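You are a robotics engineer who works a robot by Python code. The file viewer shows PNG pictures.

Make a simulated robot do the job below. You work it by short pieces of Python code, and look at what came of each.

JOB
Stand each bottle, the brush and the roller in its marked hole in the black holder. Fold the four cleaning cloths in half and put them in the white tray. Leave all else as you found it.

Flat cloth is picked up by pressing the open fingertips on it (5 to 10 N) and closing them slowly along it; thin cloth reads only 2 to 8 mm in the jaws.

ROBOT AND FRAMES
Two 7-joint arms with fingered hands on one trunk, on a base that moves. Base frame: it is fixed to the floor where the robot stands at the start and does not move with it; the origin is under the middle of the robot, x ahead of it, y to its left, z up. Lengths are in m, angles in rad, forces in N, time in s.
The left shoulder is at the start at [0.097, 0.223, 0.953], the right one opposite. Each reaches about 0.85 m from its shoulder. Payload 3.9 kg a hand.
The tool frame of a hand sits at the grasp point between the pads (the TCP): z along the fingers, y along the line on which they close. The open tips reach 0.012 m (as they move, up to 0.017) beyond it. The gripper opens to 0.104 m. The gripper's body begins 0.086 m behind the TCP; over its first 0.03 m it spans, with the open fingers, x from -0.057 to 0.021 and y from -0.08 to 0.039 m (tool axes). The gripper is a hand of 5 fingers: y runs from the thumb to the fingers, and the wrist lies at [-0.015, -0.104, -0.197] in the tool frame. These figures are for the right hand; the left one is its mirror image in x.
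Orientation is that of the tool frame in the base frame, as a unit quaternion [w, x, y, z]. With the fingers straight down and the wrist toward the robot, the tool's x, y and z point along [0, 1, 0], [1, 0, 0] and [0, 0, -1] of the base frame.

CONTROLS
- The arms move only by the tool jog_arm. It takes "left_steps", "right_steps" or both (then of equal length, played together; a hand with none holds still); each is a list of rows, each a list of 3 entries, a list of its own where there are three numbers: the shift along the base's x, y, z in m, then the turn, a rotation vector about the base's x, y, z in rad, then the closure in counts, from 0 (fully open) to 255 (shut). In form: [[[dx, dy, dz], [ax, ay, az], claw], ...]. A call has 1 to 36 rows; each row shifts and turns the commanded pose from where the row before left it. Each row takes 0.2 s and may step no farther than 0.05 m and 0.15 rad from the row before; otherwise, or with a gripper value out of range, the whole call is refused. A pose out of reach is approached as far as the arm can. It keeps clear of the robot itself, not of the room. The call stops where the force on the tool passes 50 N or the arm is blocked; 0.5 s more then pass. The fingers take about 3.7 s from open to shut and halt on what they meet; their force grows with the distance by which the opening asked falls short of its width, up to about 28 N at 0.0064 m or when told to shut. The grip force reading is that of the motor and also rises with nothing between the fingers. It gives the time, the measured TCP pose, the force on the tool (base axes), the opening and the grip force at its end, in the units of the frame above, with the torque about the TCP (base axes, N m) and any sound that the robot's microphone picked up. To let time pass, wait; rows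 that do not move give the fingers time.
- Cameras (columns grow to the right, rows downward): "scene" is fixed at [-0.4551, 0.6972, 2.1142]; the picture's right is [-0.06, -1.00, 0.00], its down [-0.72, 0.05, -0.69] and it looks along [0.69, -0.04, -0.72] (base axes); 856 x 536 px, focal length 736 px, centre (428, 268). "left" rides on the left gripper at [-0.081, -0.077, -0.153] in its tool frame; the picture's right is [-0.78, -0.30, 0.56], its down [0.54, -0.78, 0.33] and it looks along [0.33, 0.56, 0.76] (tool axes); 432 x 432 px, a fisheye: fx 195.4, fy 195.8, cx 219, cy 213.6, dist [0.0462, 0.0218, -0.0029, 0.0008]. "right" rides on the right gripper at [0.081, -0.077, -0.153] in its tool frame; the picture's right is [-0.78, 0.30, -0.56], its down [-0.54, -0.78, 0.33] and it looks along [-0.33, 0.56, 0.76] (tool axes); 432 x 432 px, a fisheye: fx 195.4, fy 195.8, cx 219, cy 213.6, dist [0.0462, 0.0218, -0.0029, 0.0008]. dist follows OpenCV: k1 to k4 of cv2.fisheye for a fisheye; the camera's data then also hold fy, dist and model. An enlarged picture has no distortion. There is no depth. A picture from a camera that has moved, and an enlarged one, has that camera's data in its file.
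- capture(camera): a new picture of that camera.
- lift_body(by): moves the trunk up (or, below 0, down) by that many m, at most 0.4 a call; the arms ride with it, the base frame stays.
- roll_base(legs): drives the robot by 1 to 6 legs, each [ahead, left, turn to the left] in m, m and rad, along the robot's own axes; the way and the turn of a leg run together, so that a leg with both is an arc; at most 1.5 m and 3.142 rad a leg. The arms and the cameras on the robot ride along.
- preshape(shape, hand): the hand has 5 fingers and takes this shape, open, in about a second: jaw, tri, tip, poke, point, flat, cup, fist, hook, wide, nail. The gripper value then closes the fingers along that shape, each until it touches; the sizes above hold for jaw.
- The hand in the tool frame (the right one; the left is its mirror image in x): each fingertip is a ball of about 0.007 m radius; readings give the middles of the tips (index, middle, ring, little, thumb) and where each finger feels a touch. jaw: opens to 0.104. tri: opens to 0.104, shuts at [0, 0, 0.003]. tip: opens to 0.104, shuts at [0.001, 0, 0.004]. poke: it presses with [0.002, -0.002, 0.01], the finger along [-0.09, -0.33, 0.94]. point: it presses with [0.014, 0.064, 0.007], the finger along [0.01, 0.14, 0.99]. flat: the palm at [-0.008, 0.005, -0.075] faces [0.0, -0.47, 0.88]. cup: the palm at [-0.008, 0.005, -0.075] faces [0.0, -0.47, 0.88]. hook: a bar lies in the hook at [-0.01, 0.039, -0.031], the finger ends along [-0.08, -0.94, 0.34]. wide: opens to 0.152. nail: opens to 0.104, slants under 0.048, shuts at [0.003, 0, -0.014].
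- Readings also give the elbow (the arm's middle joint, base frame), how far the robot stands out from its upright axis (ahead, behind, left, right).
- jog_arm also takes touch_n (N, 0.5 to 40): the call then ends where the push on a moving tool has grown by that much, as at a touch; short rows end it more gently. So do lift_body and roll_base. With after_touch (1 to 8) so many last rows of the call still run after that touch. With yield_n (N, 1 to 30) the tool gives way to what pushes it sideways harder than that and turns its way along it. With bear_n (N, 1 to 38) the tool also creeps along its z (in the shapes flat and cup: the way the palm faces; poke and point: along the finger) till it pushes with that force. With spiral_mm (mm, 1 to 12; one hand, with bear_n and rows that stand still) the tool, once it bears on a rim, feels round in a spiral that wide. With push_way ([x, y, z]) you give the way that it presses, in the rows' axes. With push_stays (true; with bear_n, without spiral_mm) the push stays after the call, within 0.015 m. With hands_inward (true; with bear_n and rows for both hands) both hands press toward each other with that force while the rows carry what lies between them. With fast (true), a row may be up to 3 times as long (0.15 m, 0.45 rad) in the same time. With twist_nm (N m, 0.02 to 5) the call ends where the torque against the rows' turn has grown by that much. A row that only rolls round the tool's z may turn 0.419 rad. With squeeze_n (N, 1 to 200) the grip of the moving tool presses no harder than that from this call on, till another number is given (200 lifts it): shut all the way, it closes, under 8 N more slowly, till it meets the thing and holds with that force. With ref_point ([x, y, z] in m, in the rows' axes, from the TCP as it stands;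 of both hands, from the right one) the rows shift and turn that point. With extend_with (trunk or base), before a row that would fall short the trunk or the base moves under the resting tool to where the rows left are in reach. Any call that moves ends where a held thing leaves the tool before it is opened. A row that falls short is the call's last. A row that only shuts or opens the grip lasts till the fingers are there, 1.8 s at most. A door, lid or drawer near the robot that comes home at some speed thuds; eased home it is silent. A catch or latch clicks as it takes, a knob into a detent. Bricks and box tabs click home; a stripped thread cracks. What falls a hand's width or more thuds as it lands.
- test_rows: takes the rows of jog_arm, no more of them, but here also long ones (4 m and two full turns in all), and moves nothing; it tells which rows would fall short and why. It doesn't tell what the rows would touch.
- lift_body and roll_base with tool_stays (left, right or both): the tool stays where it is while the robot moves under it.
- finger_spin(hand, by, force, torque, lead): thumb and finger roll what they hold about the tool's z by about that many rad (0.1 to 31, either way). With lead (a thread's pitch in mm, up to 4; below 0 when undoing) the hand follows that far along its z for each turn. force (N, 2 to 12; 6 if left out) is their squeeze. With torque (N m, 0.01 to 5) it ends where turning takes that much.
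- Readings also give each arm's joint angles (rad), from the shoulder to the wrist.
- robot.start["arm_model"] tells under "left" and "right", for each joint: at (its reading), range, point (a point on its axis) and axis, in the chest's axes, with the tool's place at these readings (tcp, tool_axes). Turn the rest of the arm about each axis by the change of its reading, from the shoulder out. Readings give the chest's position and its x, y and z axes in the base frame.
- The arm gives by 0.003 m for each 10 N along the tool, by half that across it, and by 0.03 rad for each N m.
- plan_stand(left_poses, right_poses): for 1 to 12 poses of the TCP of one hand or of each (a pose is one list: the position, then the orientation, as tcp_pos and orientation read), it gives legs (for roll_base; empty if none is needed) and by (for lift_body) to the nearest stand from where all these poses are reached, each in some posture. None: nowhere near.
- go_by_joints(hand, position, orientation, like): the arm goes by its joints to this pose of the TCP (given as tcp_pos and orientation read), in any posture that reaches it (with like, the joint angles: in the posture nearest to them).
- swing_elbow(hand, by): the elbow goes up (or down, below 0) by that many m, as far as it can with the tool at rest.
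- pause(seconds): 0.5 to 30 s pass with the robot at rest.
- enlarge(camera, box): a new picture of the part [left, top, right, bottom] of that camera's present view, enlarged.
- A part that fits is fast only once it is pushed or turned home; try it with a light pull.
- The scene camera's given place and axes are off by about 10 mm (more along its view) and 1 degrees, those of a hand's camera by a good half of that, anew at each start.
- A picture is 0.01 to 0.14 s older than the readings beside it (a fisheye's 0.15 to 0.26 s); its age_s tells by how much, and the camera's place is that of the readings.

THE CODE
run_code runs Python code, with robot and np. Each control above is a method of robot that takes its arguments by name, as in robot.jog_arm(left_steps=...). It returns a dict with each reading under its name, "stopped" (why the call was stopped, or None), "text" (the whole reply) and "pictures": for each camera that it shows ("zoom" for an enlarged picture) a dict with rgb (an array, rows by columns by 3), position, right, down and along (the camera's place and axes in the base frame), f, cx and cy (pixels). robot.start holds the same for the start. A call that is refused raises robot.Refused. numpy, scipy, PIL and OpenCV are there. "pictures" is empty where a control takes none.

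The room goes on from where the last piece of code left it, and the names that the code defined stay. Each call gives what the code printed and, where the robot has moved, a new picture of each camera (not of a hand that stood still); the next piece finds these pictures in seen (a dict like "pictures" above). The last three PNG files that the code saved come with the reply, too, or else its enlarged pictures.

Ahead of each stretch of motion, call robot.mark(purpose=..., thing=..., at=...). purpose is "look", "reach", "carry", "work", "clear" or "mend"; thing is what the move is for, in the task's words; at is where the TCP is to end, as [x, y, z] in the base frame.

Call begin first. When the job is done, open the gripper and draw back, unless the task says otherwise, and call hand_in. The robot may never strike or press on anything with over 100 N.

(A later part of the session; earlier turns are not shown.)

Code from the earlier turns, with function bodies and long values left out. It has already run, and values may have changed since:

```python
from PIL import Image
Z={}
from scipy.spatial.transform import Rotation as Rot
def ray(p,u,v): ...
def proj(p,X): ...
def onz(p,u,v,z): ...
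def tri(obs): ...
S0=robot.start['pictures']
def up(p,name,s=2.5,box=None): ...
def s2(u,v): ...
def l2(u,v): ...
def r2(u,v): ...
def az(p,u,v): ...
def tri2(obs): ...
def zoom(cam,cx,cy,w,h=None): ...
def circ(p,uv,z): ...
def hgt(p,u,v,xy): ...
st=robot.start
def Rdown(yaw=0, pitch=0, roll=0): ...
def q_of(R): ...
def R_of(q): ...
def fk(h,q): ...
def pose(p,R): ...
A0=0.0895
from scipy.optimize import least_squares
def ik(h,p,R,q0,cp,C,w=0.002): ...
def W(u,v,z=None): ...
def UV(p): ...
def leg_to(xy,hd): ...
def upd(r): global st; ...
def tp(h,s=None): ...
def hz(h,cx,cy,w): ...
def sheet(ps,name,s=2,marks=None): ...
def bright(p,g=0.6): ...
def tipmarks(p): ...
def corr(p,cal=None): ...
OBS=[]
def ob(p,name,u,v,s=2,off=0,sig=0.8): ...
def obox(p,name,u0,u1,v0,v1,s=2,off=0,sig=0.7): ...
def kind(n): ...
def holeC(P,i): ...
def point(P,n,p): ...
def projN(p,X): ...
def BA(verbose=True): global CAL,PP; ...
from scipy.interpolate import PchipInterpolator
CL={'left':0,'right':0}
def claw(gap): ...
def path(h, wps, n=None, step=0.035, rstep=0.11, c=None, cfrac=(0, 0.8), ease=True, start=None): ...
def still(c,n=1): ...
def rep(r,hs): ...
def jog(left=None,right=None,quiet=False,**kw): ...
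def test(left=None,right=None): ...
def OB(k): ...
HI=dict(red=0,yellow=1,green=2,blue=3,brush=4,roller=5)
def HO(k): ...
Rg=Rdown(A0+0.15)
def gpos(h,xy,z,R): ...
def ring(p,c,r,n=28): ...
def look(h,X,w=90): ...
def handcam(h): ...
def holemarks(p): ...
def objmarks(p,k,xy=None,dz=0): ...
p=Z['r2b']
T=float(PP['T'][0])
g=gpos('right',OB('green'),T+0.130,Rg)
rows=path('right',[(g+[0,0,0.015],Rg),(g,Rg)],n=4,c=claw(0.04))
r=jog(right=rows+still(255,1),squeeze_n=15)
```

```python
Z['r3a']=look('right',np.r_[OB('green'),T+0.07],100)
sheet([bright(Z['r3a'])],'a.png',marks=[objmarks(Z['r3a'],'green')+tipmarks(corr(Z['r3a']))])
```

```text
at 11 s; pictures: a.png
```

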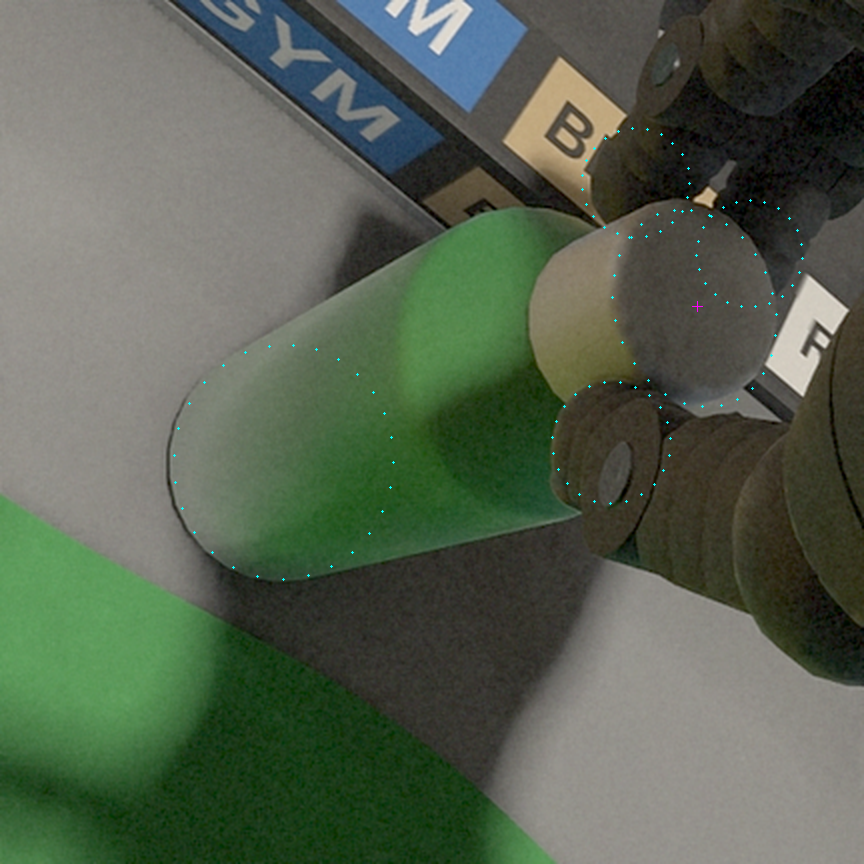

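```python
G={}
def carry(h,k,via=(),R1=None,lift=0.062,dz=0.048):
    p,R=tp(h);R1=R if R1 is None else R1
    off=R.T@(p-np.r_[OB(k),T]);G[k]=off
    e=np.r_[HO(k),T+dz]+R1@off
    robot.mark(purpose='carry',thing=NAME[k],at=list(e-[0,0,dz]))
    pts=[p[:2]]+[np.array(v) for v in via]+[e[:2]]
    d0=pts[1]-pts[0];d0/=np.linalg.norm(d0);d1=pts[-1]-pts[-2];d1/=np.linalg.norm(d1)
    cum=np.r_[0,np.cumsum([np.linalg.norm(pts[i+1]-pts[i]) for i in range(len(pts)-1)])]
    rv=Rot.from_matrix(R1@R.T).as_rotvec()
    w=[(p+[0,0,0.03],R),(np.r_[p[:2]+d0*0.022,p[2]+lift],R)]
    for i,v in enumerate(via): w.append((np.r_[v,p[2]+lift+0.003],Rot.from_rotvec(rv*cum[i+1]/cum[-1]).as_matrix()@R))
    w+=[(np.r_[e[:2]-d1*0.02,p[2]+lift],R1),(e,R1)]
    rows=path(h,w,step=0.028)
    if test(**{h:rows}): return jog(**{h:rows})
NAME=dict(green='green bottle',red='red bottle',blue='blue bottle',yellow='yellow bottle',brush='brush',roller='roller')
def check(h,k,w=80):
    p,R=tp(h);b=p-R@G[k]
    z=look(h,b+[0,0,0.02],w);Z['chk']=z;q=corr(z);i=HI[k]
    sheet([bright(z,0.55),bright(z,0.55)],'a.png',marks=[[],[ring(q,holeC(PP,i),PP['hr'][{4:1,5:2}.get(i,0)],40),ring(q,b,PP['br'][kind(k)],20)]])
    print('base predicted',b,'hole',holeC(PP,i))
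carry('right','green',R1=Rdown(A0+0.25));check('right','green')
```

```text
t 13.9 stopped: None
right tcp [0.7411 0.7766 0.9783] uv [0.4259 0.6501] zaxis [ 0.0028  0.0005 -1.    ] F [-0.1, -0.2, -1.7] M [0.02, -0.02, 0.02] gap 0.0177 grip 15.0 elbow [0.555, 0.447, 1.096]
  | right joints allow a turn about the tool's z of: [1.396, -0.524]
base predicted [0.7419 0.7766 0.8479] hole [0.741  0.7764 0.8403]
at 14 s; pictures: scene, right, a.png
```

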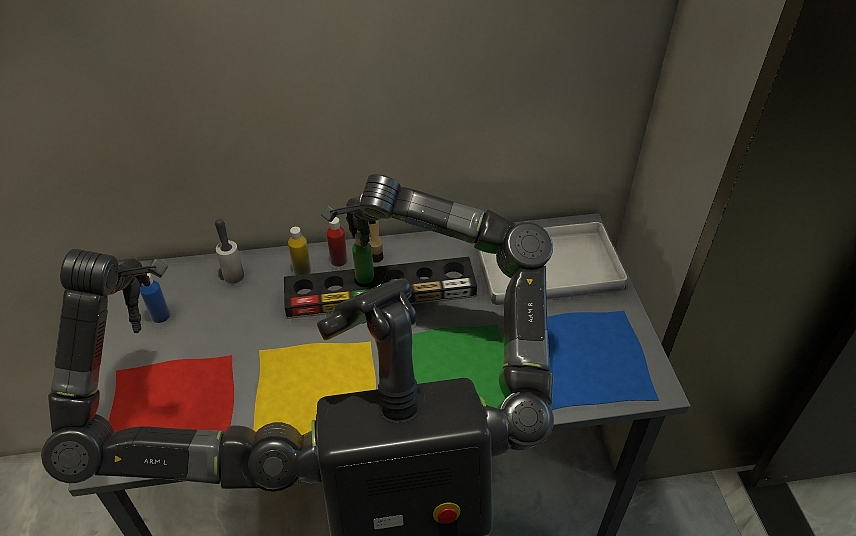

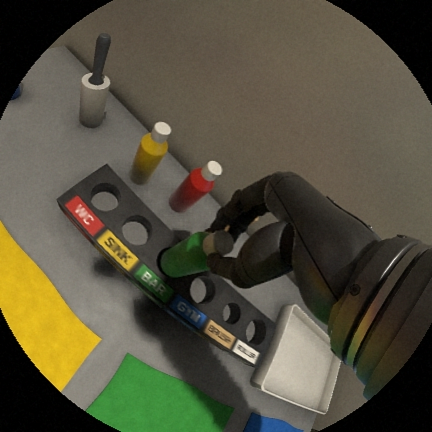

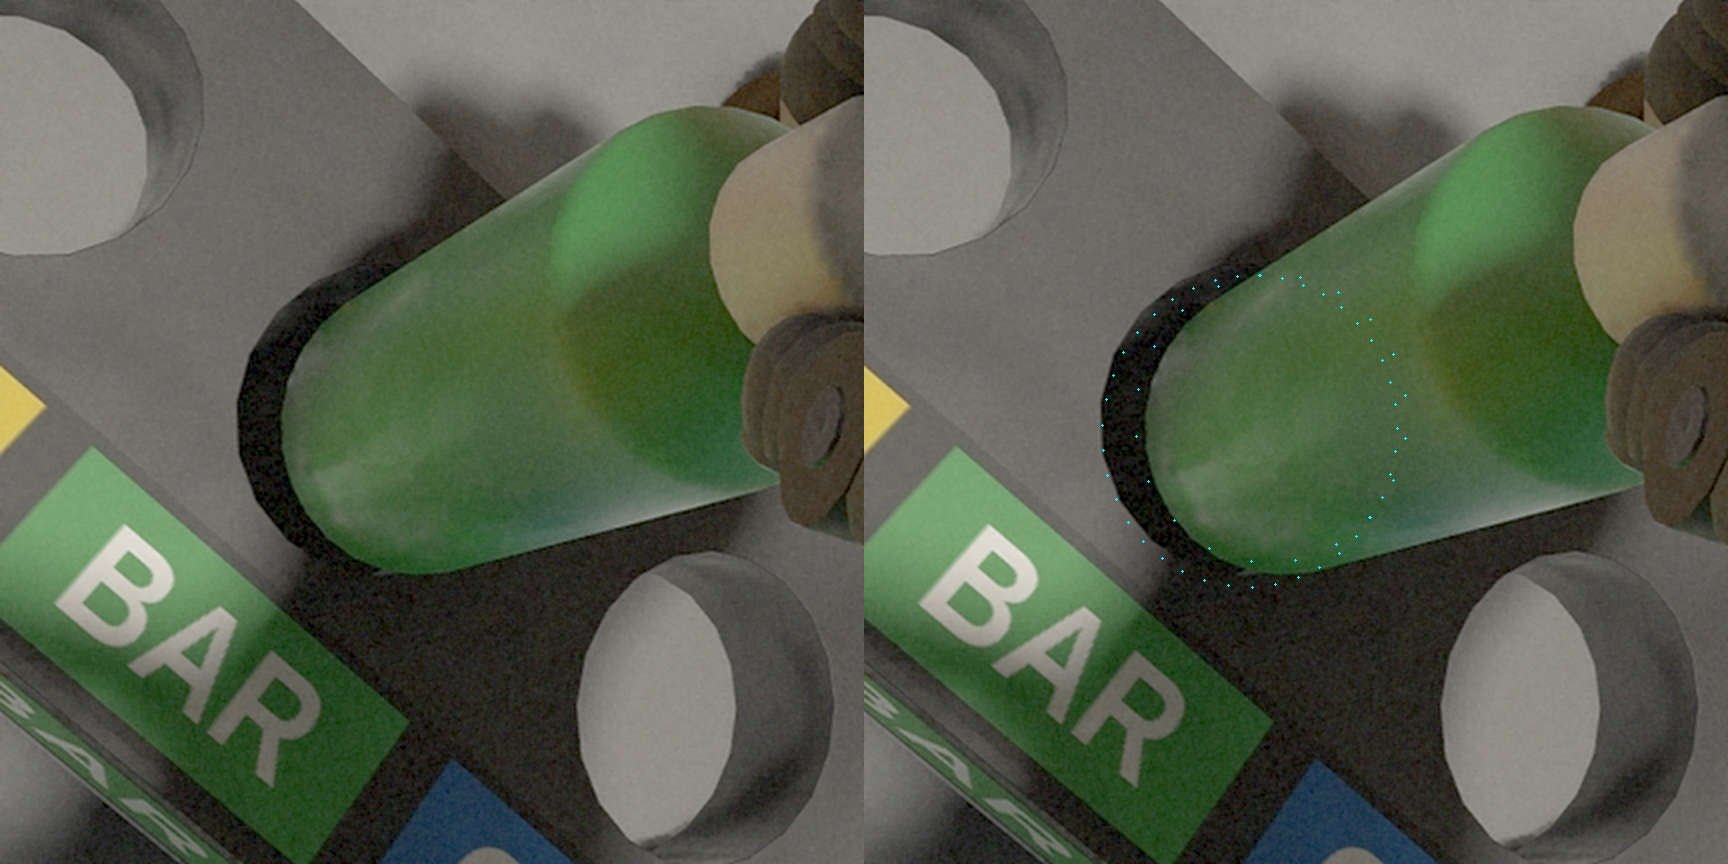

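```python
def circr(p,uv,z,r):
    P=np.array([onz(p,u/2,v/2,z)[:2] for u,v in uv]);c0=circ(p,[(u/2,v/2) for u,v in uv],z)[0]
    s=least_squares(lambda c:np.linalg.norm(P-c,axis=1)-r,c0);return s.x,float(np.abs(s.fun).max())
def offset(h,k,holeuv,baseuv):
    p,R=tp(h);b=p-R@G[k];q=corr(Z['chk']);i=HI[k]
    hc,e1=circr(q,holeuv,holeC(PP,i)[2],PP['hr'][{4:1,5:2}.get(i,0)]);bc,e2=circr(q,baseuv,b[2]+0.0015,PP['br'][kind(k)])
    print('hole',hc,e1,'base',bc,e2,'shift',hc-bc);return hc-bc
d=offset('right','green',[(237,420),(250,355),(290,303),(345,270),(250,490),(290,541),(345,570)],[(282,430),(290,380),(315,333),(292,490),(330,543),(375,568),(420,574)])
def insert(h,k,d):
    p,R=tp(h);b=p-R@G[k];dz=b[2]-T;c=CL[h]
    robot.mark(purpose='carry',thing=NAME[k],at=list(p+[d[0],d[1],-dz]))
    rows=[[[float(d[0]),float(d[1]),-0.003],[0,0,0],c]]+[[[0,0,-float(dz-0.003+0.003)/10],[0,0,0],c] for _ in range(10)]
    r=jog(**{h:rows},touch_n=3);p2,_=tp(h);print('base height over table',(p2-R@G[k])[2]-T)
if np.linalg.norm(d)<0.006: insert('right','green',d)
```

```text
hole [0.742  0.7778] 0.0001820949077192477 base [0.7414 0.7746] 0.00016786514599357802 shift [0.0006 0.0032]
t 16.6 stopped: stopped in row 11 (right hand): the force on the tool changed by as much as was asked; the commanded pose now lies on the row's line, as far along as the tool got
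right tcp [0.7415 0.78   0.9368] uv [0.4266 0.6535] zaxis [ 0.0023  0.0033 -1.    ] F [-0.2, -0.4, -0.4] M [0.0, 0.0, 0.01] gap 0.0177 grip 15.0 elbow [0.561, 0.442, 1.081]
  | right joints allow a turn about the tool's z of: [1.396, -0.698]
  | stopped in row 11 (right hand): the force on the tool changed by as much as was asked; the commanded pose now lies on the row's line, as far along as the tool got
base height over table 0.005902295880895081
at 17 s; pictures: scene, right
```

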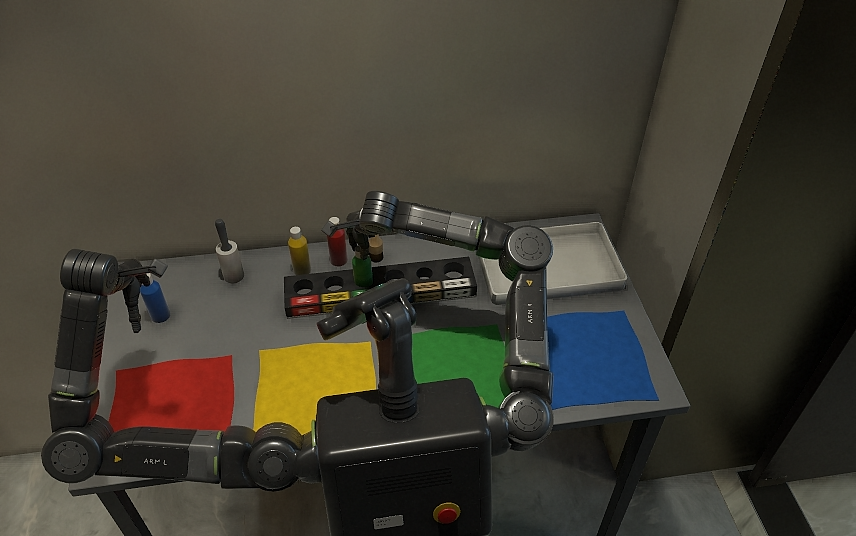

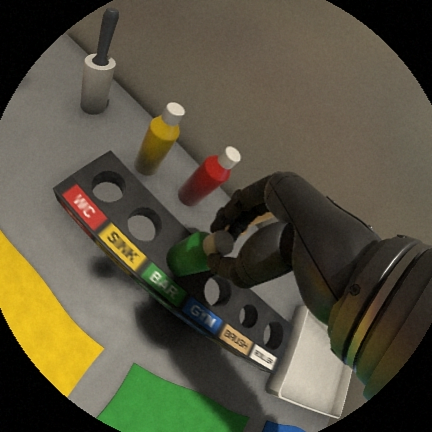

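```python
obox(Z['chk'],'hole3',578,833,551,862,sig=1.5)
Z['r4']=look('right',holeC(PP,0)+[0.03,-0.02,0],130)
def go_next(h,k,R1,ztcp,prev,hover=0.03,via=(),up=0.04,gap=0.046):
    p,R=tp(h);g=gpos(h,OB(k),ztcp,R1)
    robot.mark(purpose='clear',thing=NAME[prev],at=list(p+[0,0,up]))
    jog(**{h:still(claw(gap))},quiet=True)
    robot.mark(purpose='reach',thing=NAME[k],at=list(g))
    pts=[p[:2]]+[np.array(v[:2]) for v in via]+[g[:2]]
    d0=pts[1]-pts[0];d0/=np.linalg.norm(d0);d1=pts[-1]-pts[-2];d1/=np.linalg.norm(d1)
    zt=max(p[2]+up,g[2]+hover+0.012)
    Rm=Rot.from_rotvec(0.5*Rot.from_matrix(R1@R.T).as_rotvec()).as_matrix()@R
    w=[(p+[0,0,up*0.55],R),(np.r_[p[:2]+0.025*d0,p[2]+up],R)]+[(np.array(v),Rm) for v in via]+[(np.r_[g[:2]-0.025*d1,zt],R1),(g+[0,0,hover],R1)]
    rows=path(h,w,step=0.032)
    if test(**{h:rows}): jog(**{h:rows})
    z=look(h,np.r_[OB(k),T+PP['H'][kind(k)]*0.55],110);Z['pre']=z
    return z
Rb=Rdown(A0+0.3)
z=go_next('right','brush',Rb,T+0.117,'green',hover=0.035)
sheet([bright(z),bright(Z['r4'])],'a.png',marks=[objmarks(z,'brush')+tipmarks(corr(z)),holemarks(Z['r4'])+objmarks(Z['r4'],'yellow')+objmarks(Z['r4'],'red')])
```

```text
t 20.4 stopped: None
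right tcp [0.8527 0.7491 0.9522] uv [0.5346 0.6128] zaxis [-0.0006 -0.0044 -1.    ] F [-0.1, 0.0, 0.1] M [0.0, 0.0, 0.01] gap 0.0456 grip 0.1 elbow [0.57, 0.473, 1.064]
  | right joints allow a turn about the tool's z of: [1.047, -0.175]
at 20 s; pictures: scene, right, a.png
```

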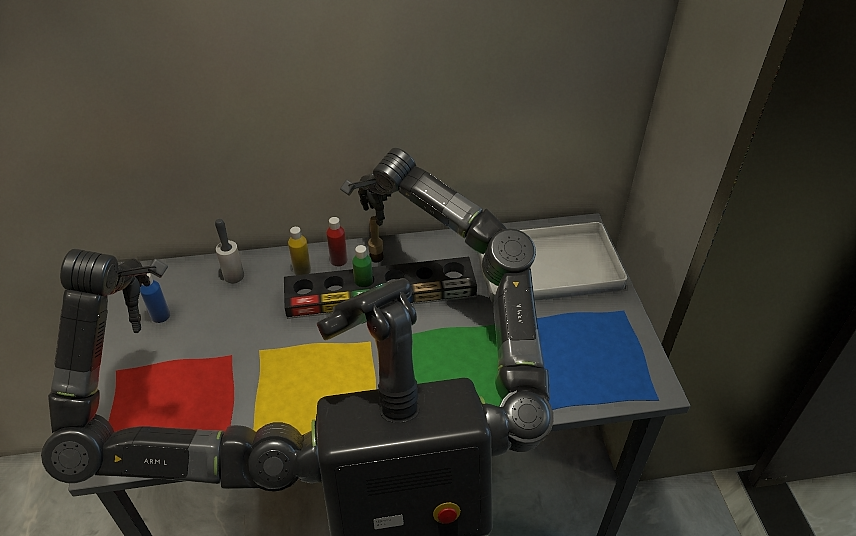

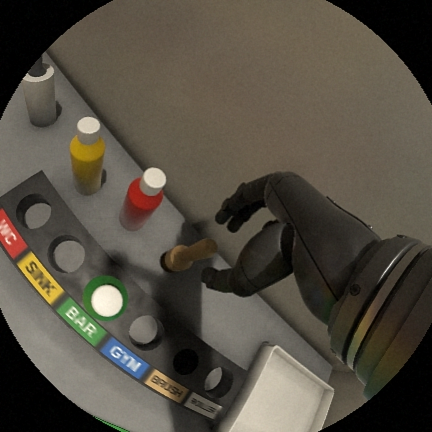

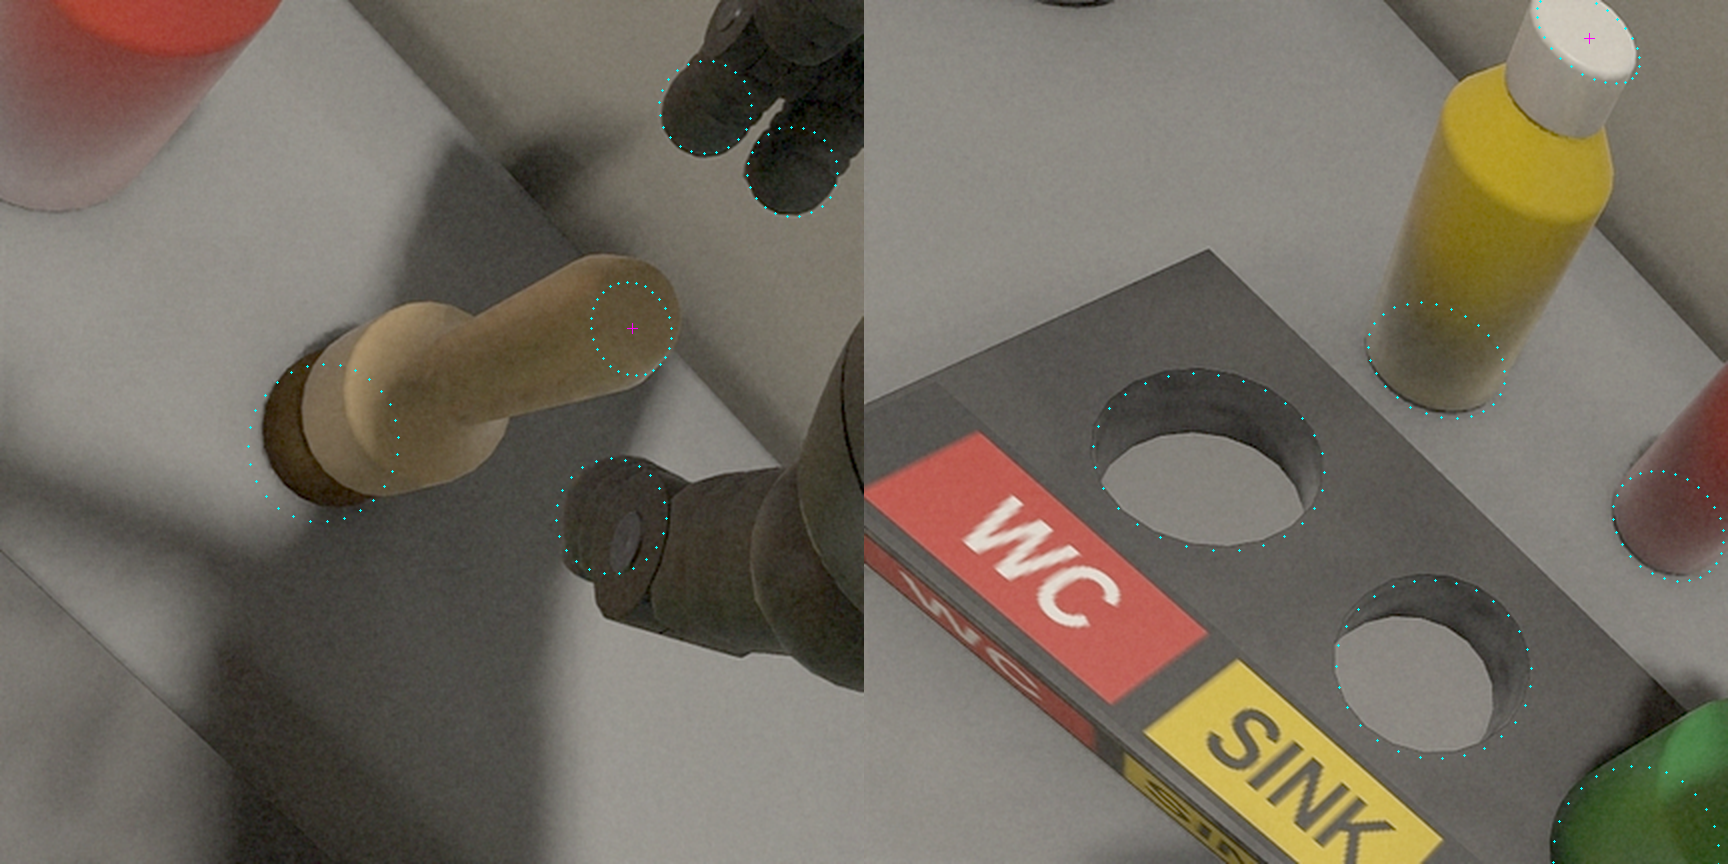

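```python
p=Z['pre'];ob(p,'top_brush',634,314,sig=2)
OBS.append((p,'base_brush','rim',[(u/2,v/2) for u,v in [(263,435),(275,385),(275,475),(300,497),(340,506)]],0.0005))
for n,u,v in [('tip0',706,110),('tip1',791,171)]: ob(p,n,u,v,sig=3)
p=Z['r4'];obox(p,'hole0',1090,1323,368,546,off=864);obox(p,'hole1',1334,1529,573,753,off=864);ob(p,'hFL',1209,249,off=864);ob(p,'top_yellow',1584,32,off=864,sig=1.5)
Z['r5']=look('right',holeC(PP,4),120);Z['r5b']=look('right',np.r_[(OB('red')+OB('yellow'))/2,T+0.07],130)
sheet([bright(Z['r5']),bright(Z['r5b'])],'a.png')
```

```text
at 20 s; pictures: a.png
```

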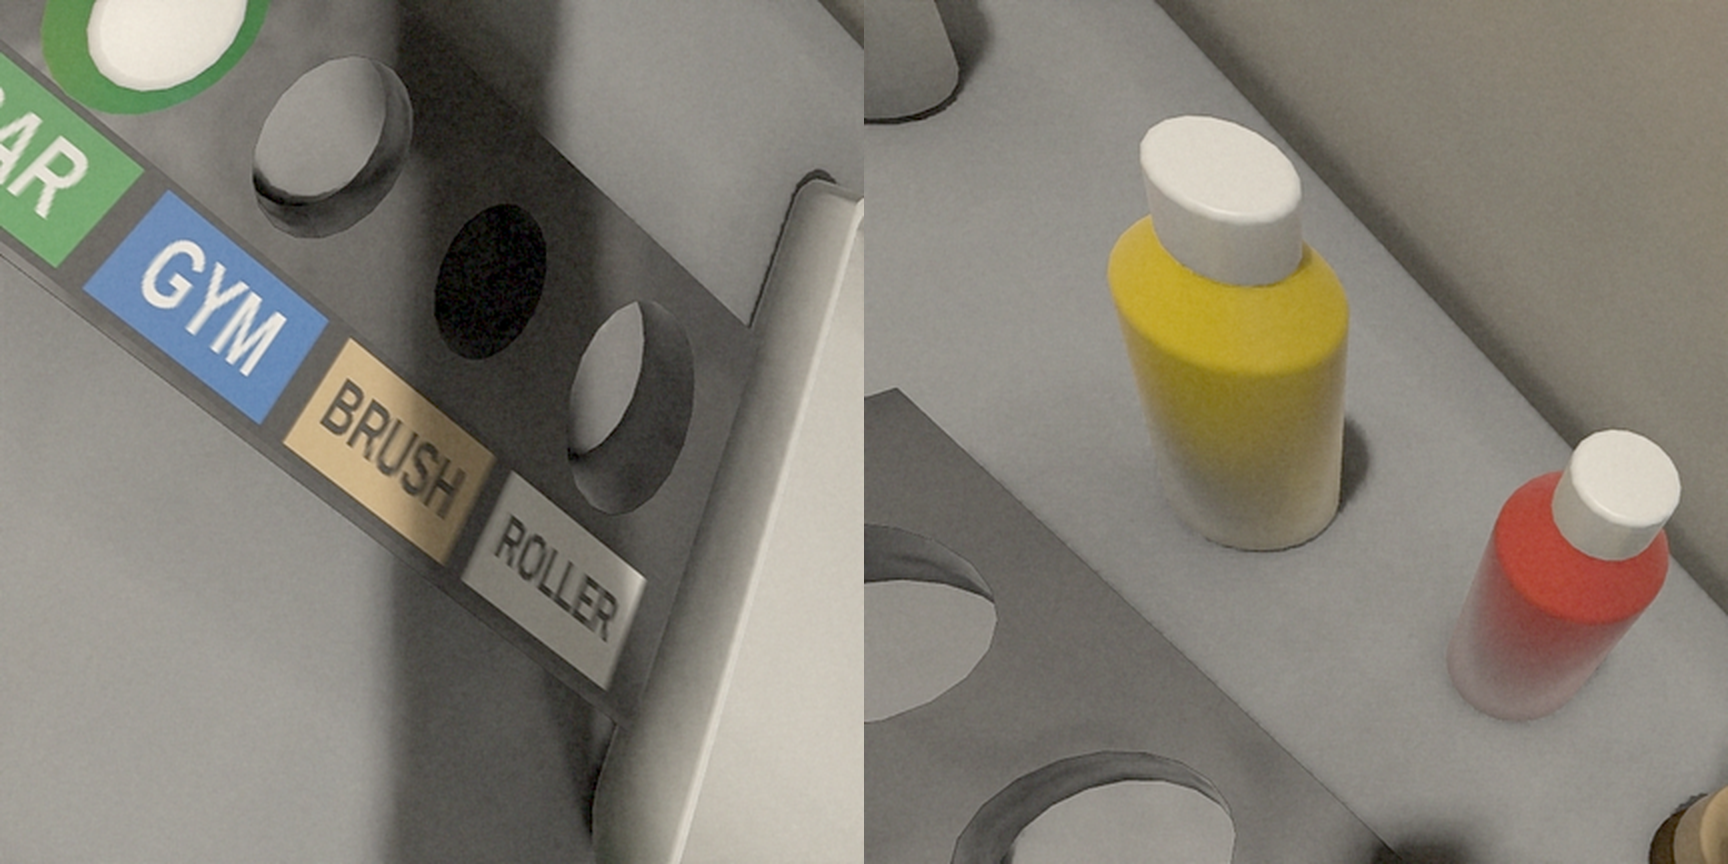

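```python
p=Z['r5'];obox(p,'hole3',252,412,56,238,sig=1);obox(p,'hole4',434,547,204,360,sig=1);obox(p,'hole5',568,695,301,514,sig=1.2);ob(p,'hFR',750,328,sig=1.2)
p=Z['r5b'];ob(p,'top_yellow',1220,168,off=864,sig=1.5);ob(p,'top_red',1625,477,off=864,sig=1.2);ob(p,'hFL',895,388,off=864)
OBS.append((p,'base_yellow','rim',[((u-864)/2,v/2) for u,v in [(1210,540),(1260,550),(1305,541),(1335,515)]],0.0007))
BA();T=float(PP['T'][0])
def grasp(h,k,ztcp,R,sq=15,gap=0.038):
    g=gpos(h,OB(k),ztcp,R);p,_=tp(h)
    robot.mark(purpose='reach',thing=NAME[k],at=list(g))
    rows=path(h,[(np.r_[g[:2],(g[2]+p[2])/2],R),(g,R)],n=4,c=claw(gap))
    r=jog(**{h:rows+still(255,1)},squeeze_n=sq);print(r[h+'_fingertips']);return r
r=grasp('right','brush',T+0.117,Rb)
if 0.008<r['right_finger_gap']<0.024:
    carry('right','brush',R1=Rdown(A0+0.2));check('right','brush')
```

```text
cost 165.52256450098818 309
T [0.8019] [0.0014]
hh [0.0382] [0.0005]
H [0.1345 0.1822 0.1317] [0.0006 0.0012 0.0007]
holder [0.7262 0.9223 0.0992 0.0722] [0.001  0.0006 0.0013 0.0001]
hr [0.024  0.0199 0.0268] [0.0001 0.0002 0.0003]
br [0.0226 0.0249 0.0172] [0.0003 0.0009 0.0004]
o_blue [0.6874 1.2539] [0.0011 0.0008]
o_roller [0.8065 1.1001] [0.0017 0.0008]
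o_yellow [0.8194 0.9338] [0.0011 0.0006]
o_red [0.848  0.8447] [0.0012 0.0006]
o_brush [0.8527 0.7505] [0.0012 0.0006]
o_green [0.6369 0.6481] [0.0011 0.0006]
hFL [0.7624 0.9702] [0.0011 0.0006]
hNL [0.6628 0.9604] [0.0012 0.0007]
hFR [0.8052 0.5243] [0.0014 0.0012]
hNR [0.706  0.5134] [0.0014 0.0009]
cal_scene [-0.0175 -0.0009 -0.0123 -0.0007 -0.0147  0.0062] [0.003  0.0039 0.0034 0.0017 0.0024 0.0016]
cal_left [-0.0042 -0.0042 -0.007   0.0048  0.01   -0.0036] [0.0011 0.0015 0.0014 0.0032 0.0018 0.0015]
cal_right [ 0.0002 -0.0078 -0.0054  0.0084  0.0079 -0.0053] [0.0008 0.001  0.0012 0.0013 0.0013 0.001 ]
big right top_brush [ 1.7746 -2.3594]
big right hole0 [-4.3828 -1.456  -0.5446 -1.23  ]
big right hole1 [-1.9589 -1.7554 -2.3259 -1.2107]
big right hole2 [-0.913  -1.3585 -2.6751 -2.2021]
big right hole3 [-0.7661  0.4613 -3.2175 -2.4099]
big left top_blue [-2.8037  0.9281]
big None hFR [-2.5697 -0.1827]
big None hole0 [-2.3358 -1.3261  0.6027  0.4804]
big left hFR [-0.9205 -2.3688]
big right hole0 [ 0.6287 -0.7393  3.2574  1.1838]
big right hFL [2.6801 2.9219]
big right hole0 [2.5016 0.5814 2.0483 1.4037]
big right hFL [3.2584 1.9314]
big right top_yellow [2.1068 2.9629]
big right hole3 [-2.3305 -0.9431  1.0097  2.0809]
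big right hFR [2.6485 4.2731]
big right hFL [-8.5011 -3.5492]
t 23.7 stopped: None
right tcp [0.8526 0.7507 0.9193] uv [0.5347 0.6144] zaxis [ 0.0006  0.0044 -1.    ] F [-0.3, 0.0, 0.1] M [0.0, -0.03, 0.0] gap 0.0122 grip 15.3 elbow [0.575, 0.463, 1.048]
  | right joints allow a turn about the tool's z of: [1.047, -0.175]
[[0.0088, 0.009, 0.0038], [-0.0094, 0.0132, 0.0045], [-0.0253, -0.0073, -0.0602], [-0.0364, -0.0071, -0.0663], [0.0011, -0.0162, 0.0032]]
t 25.9 stopped: None
right tcp [0.7553 0.6358 0.9669] uv [0.4275 0.5086] zaxis [ 0.0004 -0.0028 -1.    ] F [0.2, 0.2, -0.4] M [-0.03, 0.04, 0.0] gap 0.0119 grip 14.8 elbow [0.53, 0.333, 1.071]
  | right joints allow a turn about the tool's z of: [1.92, -0.524]
base predicted [0.7553 0.6348 0.8495] hole [0.7548 0.6348 0.8401]
at 26 s; pictures: scene, right, a.png
```

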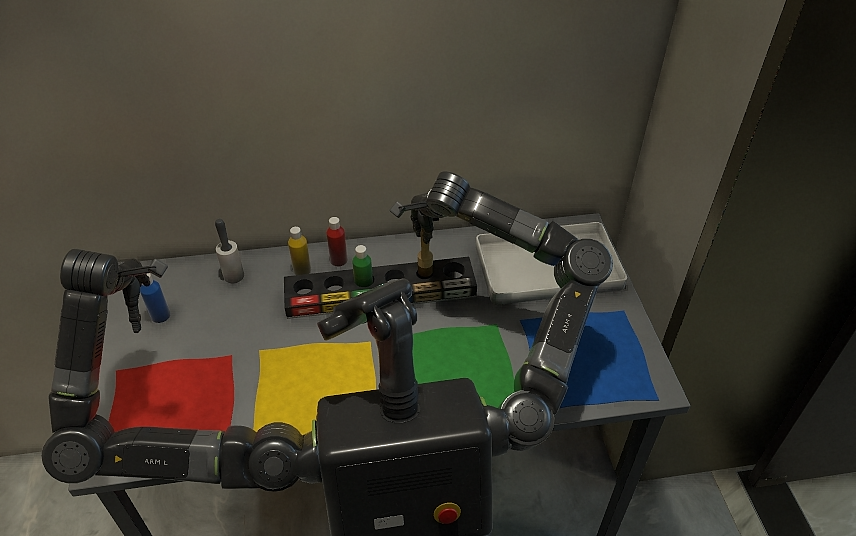

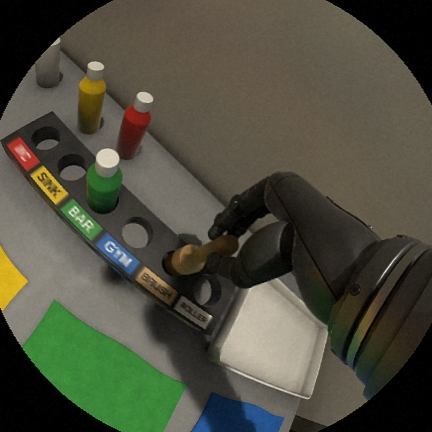

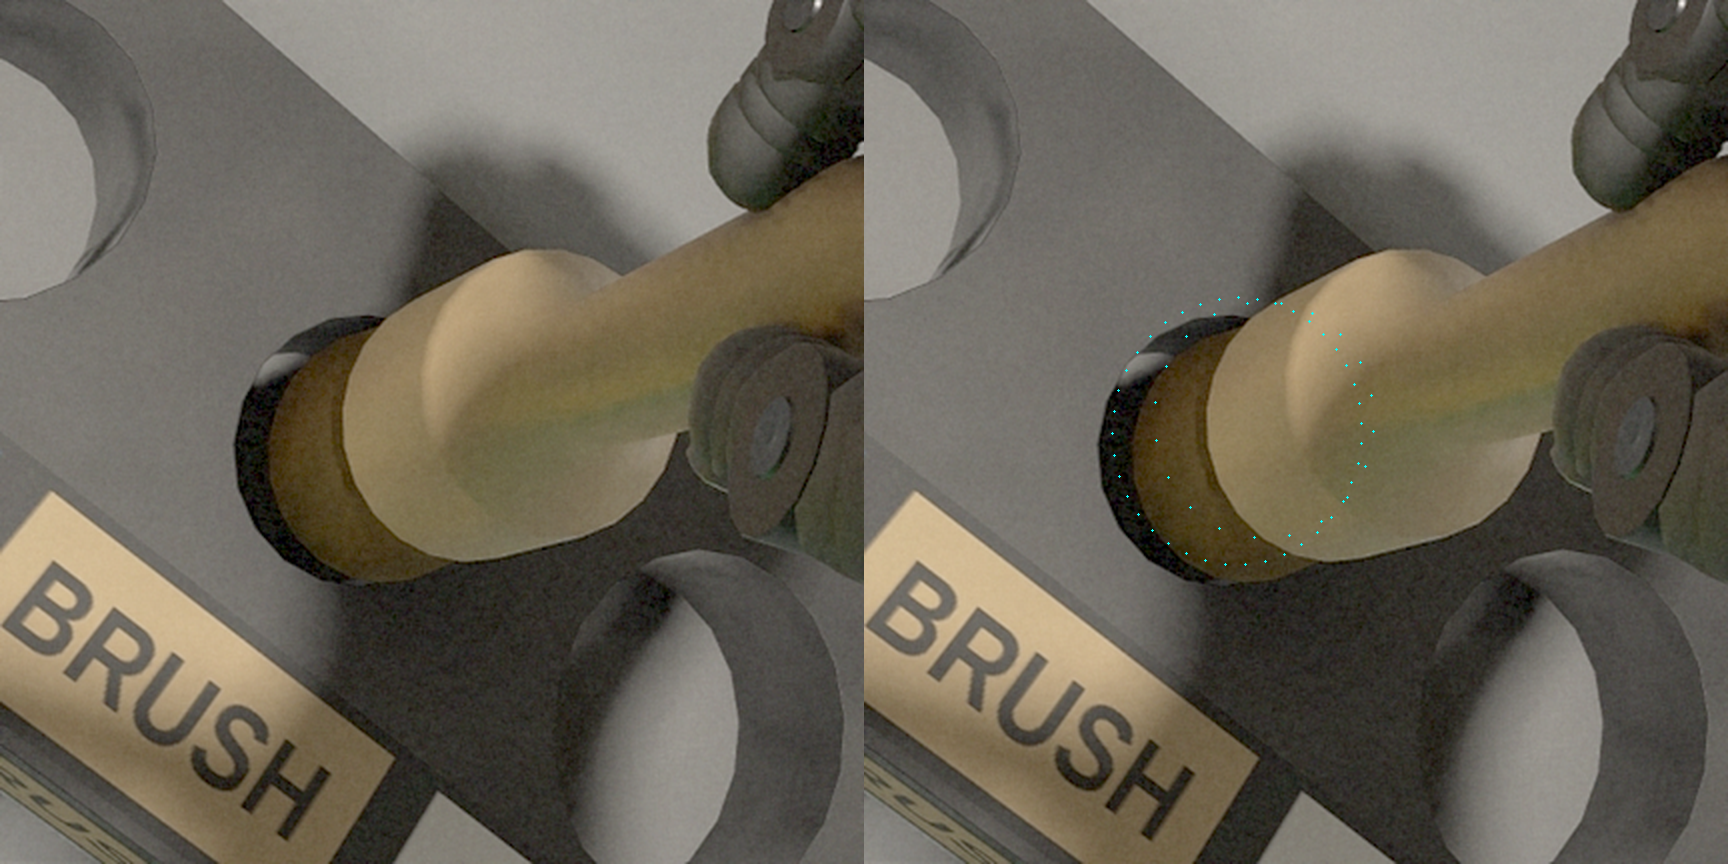

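```python
d=offset('right','brush',[(235,445),(245,390),(275,350),(320,323),(360,315),(245,505),(275,552),(320,579)],[(269,450),(280,395),(310,357),(280,505),(310,552),(350,578),(395,581)])
zb=robot.enlarge(camera='scene',box=[375,230,485,330])['pictures']['zoom']
za=robot.enlarge(camera='scene',box=[275,230,385,330])['pictures']['zoom']
Image.fromarray(zb['rgb']).resize((1712,1072),Image.LANCZOS).save('b.png')
Image.fromarray(((za['rgb'].astype(float)+Z['a']['rgb'])/2).astype(np.uint8)).save('c.png')
```

```text
hole [0.7514 0.6345] 0.0003110477027955215 base [0.7487 0.6337] 0.0006409334773230767 shift [0.0027 0.0007]
at 26 s; pictures: b.png, c.png
```

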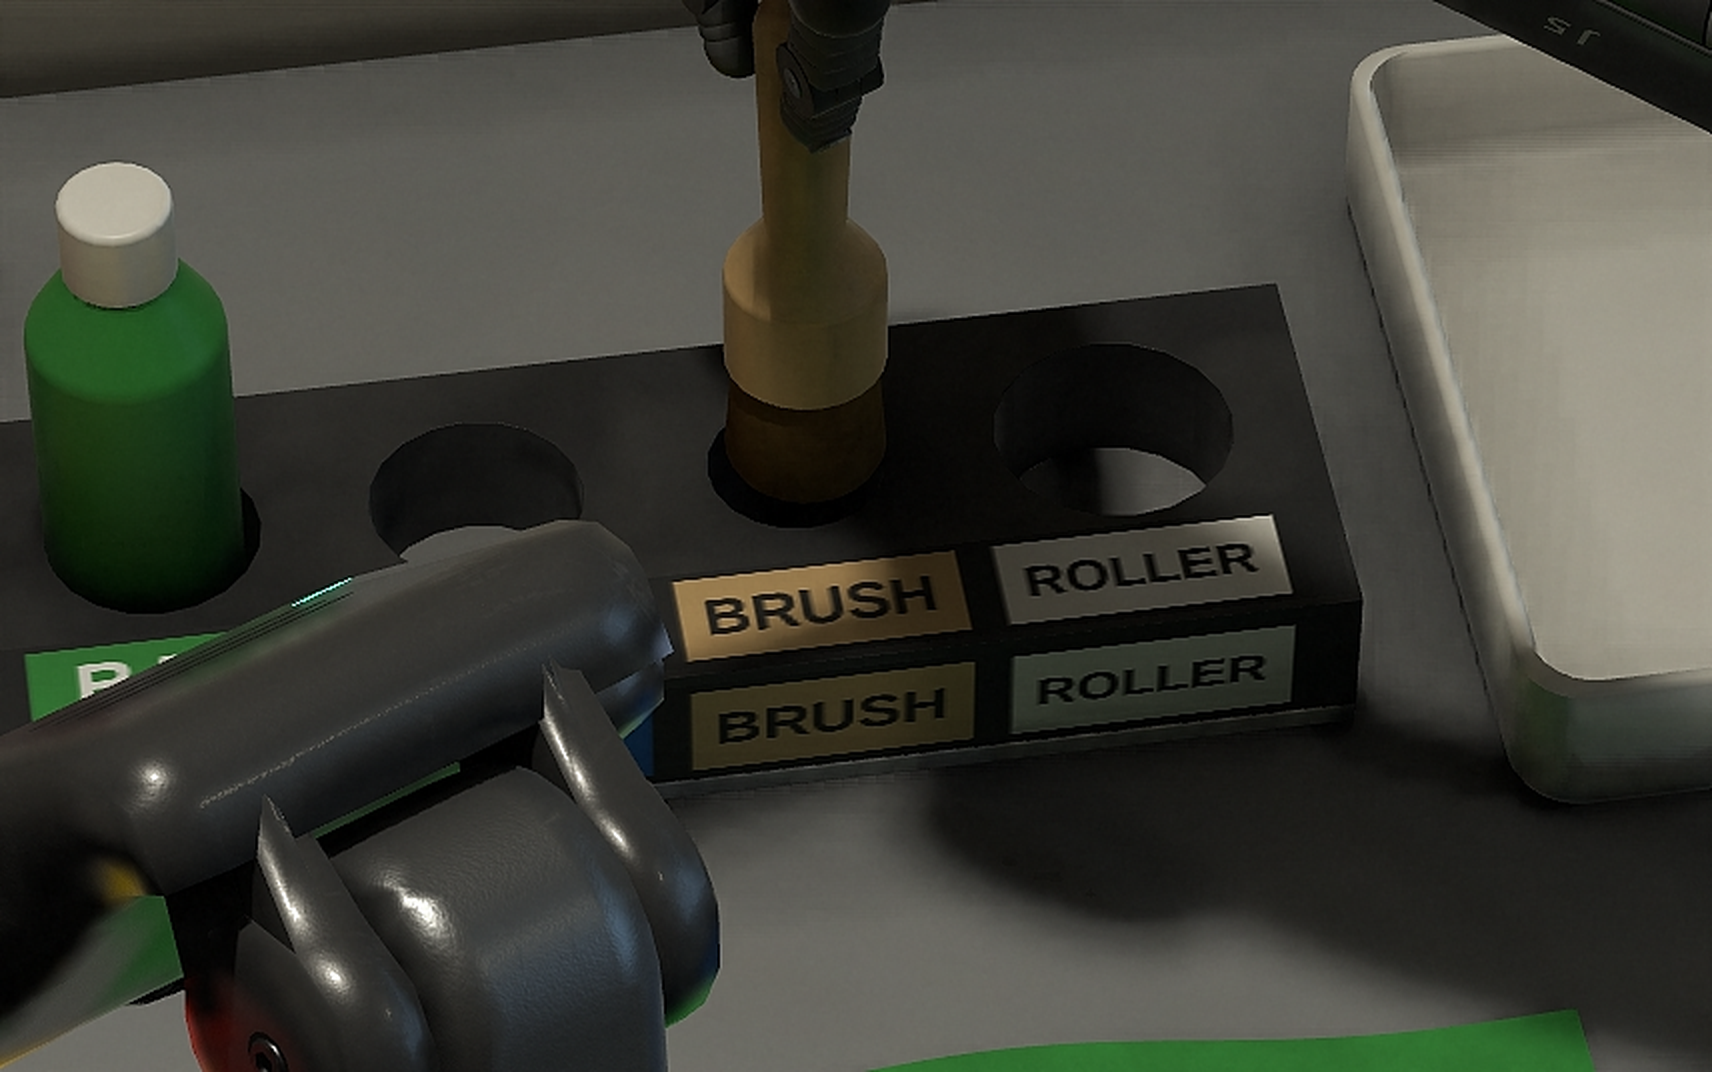

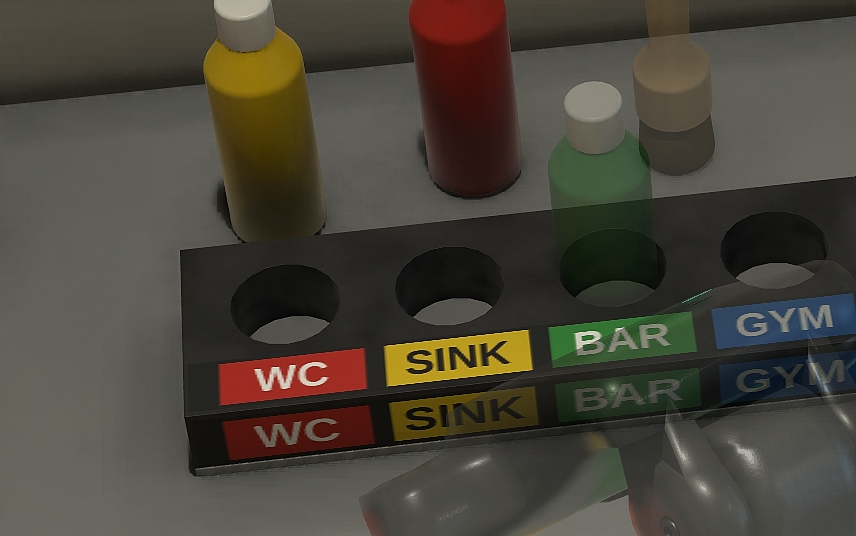

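```python
insert('right','brush',np.array([0.003,0.0015]))
```

```text
t 28.7 stopped: stopped in row 11 (right hand): the force on the tool changed by as much as was asked; the commanded pose now lies on the row's line, as far along as the tool got
right tcp [0.7578 0.6376 0.925 ] uv [0.4301 0.5102] zaxis [ 0.0008 -0.0056 -1.    ] F [-0.3, 0.0, 0.5] M [0.01, -0.05, 0.0] gap 0.0123 grip 14.4 elbow [0.533, 0.326, 1.055]
  | right joints allow a turn about the tool's z of: [2.094, -0.524]
  | stopped in row 11 (right hand): the force on the tool changed by as much as was asked; the commanded pose now lies on the row's line, as far along as the tool got
base height over table 0.005704184715579097
at 29 s; pictures: scene, right
```

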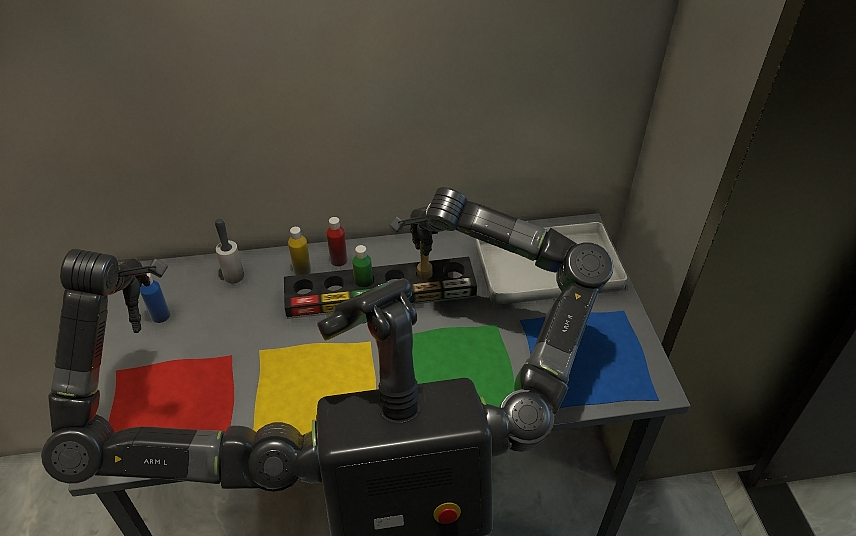

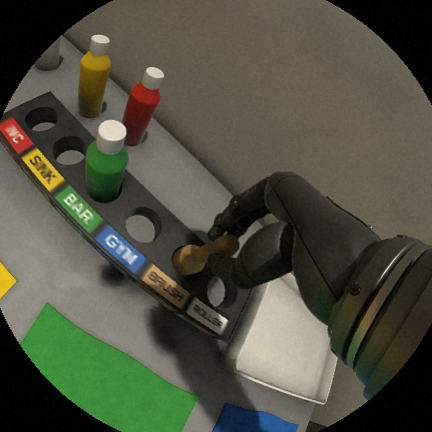

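```python
def both(wl,wr,cl=None,cr=None,step=0.035,n=None,**kw):
    n=n or max(len(path('left',wl,step=step)),len(path('right',wr,step=step)))
    return path('left',wl,n=n,step=step,c=cl,**kw),path('right',wr,n=n,step=step,c=cr,**kw)
p,R=tp('right');park=W(0.24,0.22,1.0)
robot.mark(purpose='clear',thing='brush',at=list(park))
jog(right=still(claw(0.046)),quiet=True)
upd(robot.preshape(shape='tri',hand='left'))
Rl=Rdown(A0+0.1)
g=gpos('left',OB('blue'),T+0.129,Rl)
robot.mark(purpose='reach',thing='blue bottle',at=list(g))
wr=[(p+[0,0,0.03],R),(p+[-0.015,-0.025,0.06],R),(park,Rdown(A0))]
wl=[(g+[-0.03,-0.01,0.06],Rl),(g+[0,0,0.03],Rl)]
a,b=both(wl,wr,cl=claw(0.048))
if test(a,b): jog(a,b)
z=look('left',np.r_[OB('blue'),T+0.07],110);Z['pre']=z
z2=look('left',np.r_[OB('roller'),T+0.09],110);Z['l2']=z2
sheet([bright(z),bright(z2)],'a.png',marks=[objmarks(z,'blue')+tipmarks(corr(z)),objmarks(z2,'roller')])
```

```text
t 35.2 stopped: None
left tcp [0.6869 1.253  0.9627] uv [0.4145 1.1295] zaxis [ 0.0013  0.0015 -1.    ] F [0.2, 0.3, -0.1] M [-0.02, 0.02, -0.01] gap 0.048 grip 0.1 elbow [0.312, 1.232, 1.019]
right tcp [0.5944 0.3308 1.0005] uv [0.24   0.2192] zaxis [ 0.001  0.01  -1.   ] F [-0.1, 0.0, -0.2] M [0.01, -0.02, 0.0] gap 0.0464 grip 0.2 elbow [0.328, 0.161, 0.986]
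  | left joints allow a turn about the tool's z of: [1.047, -2.094]
  | right joints allow a turn about the tool's z of: [0.524, -0.349]
at 35 s; pictures: scene, right, left, a.png
```

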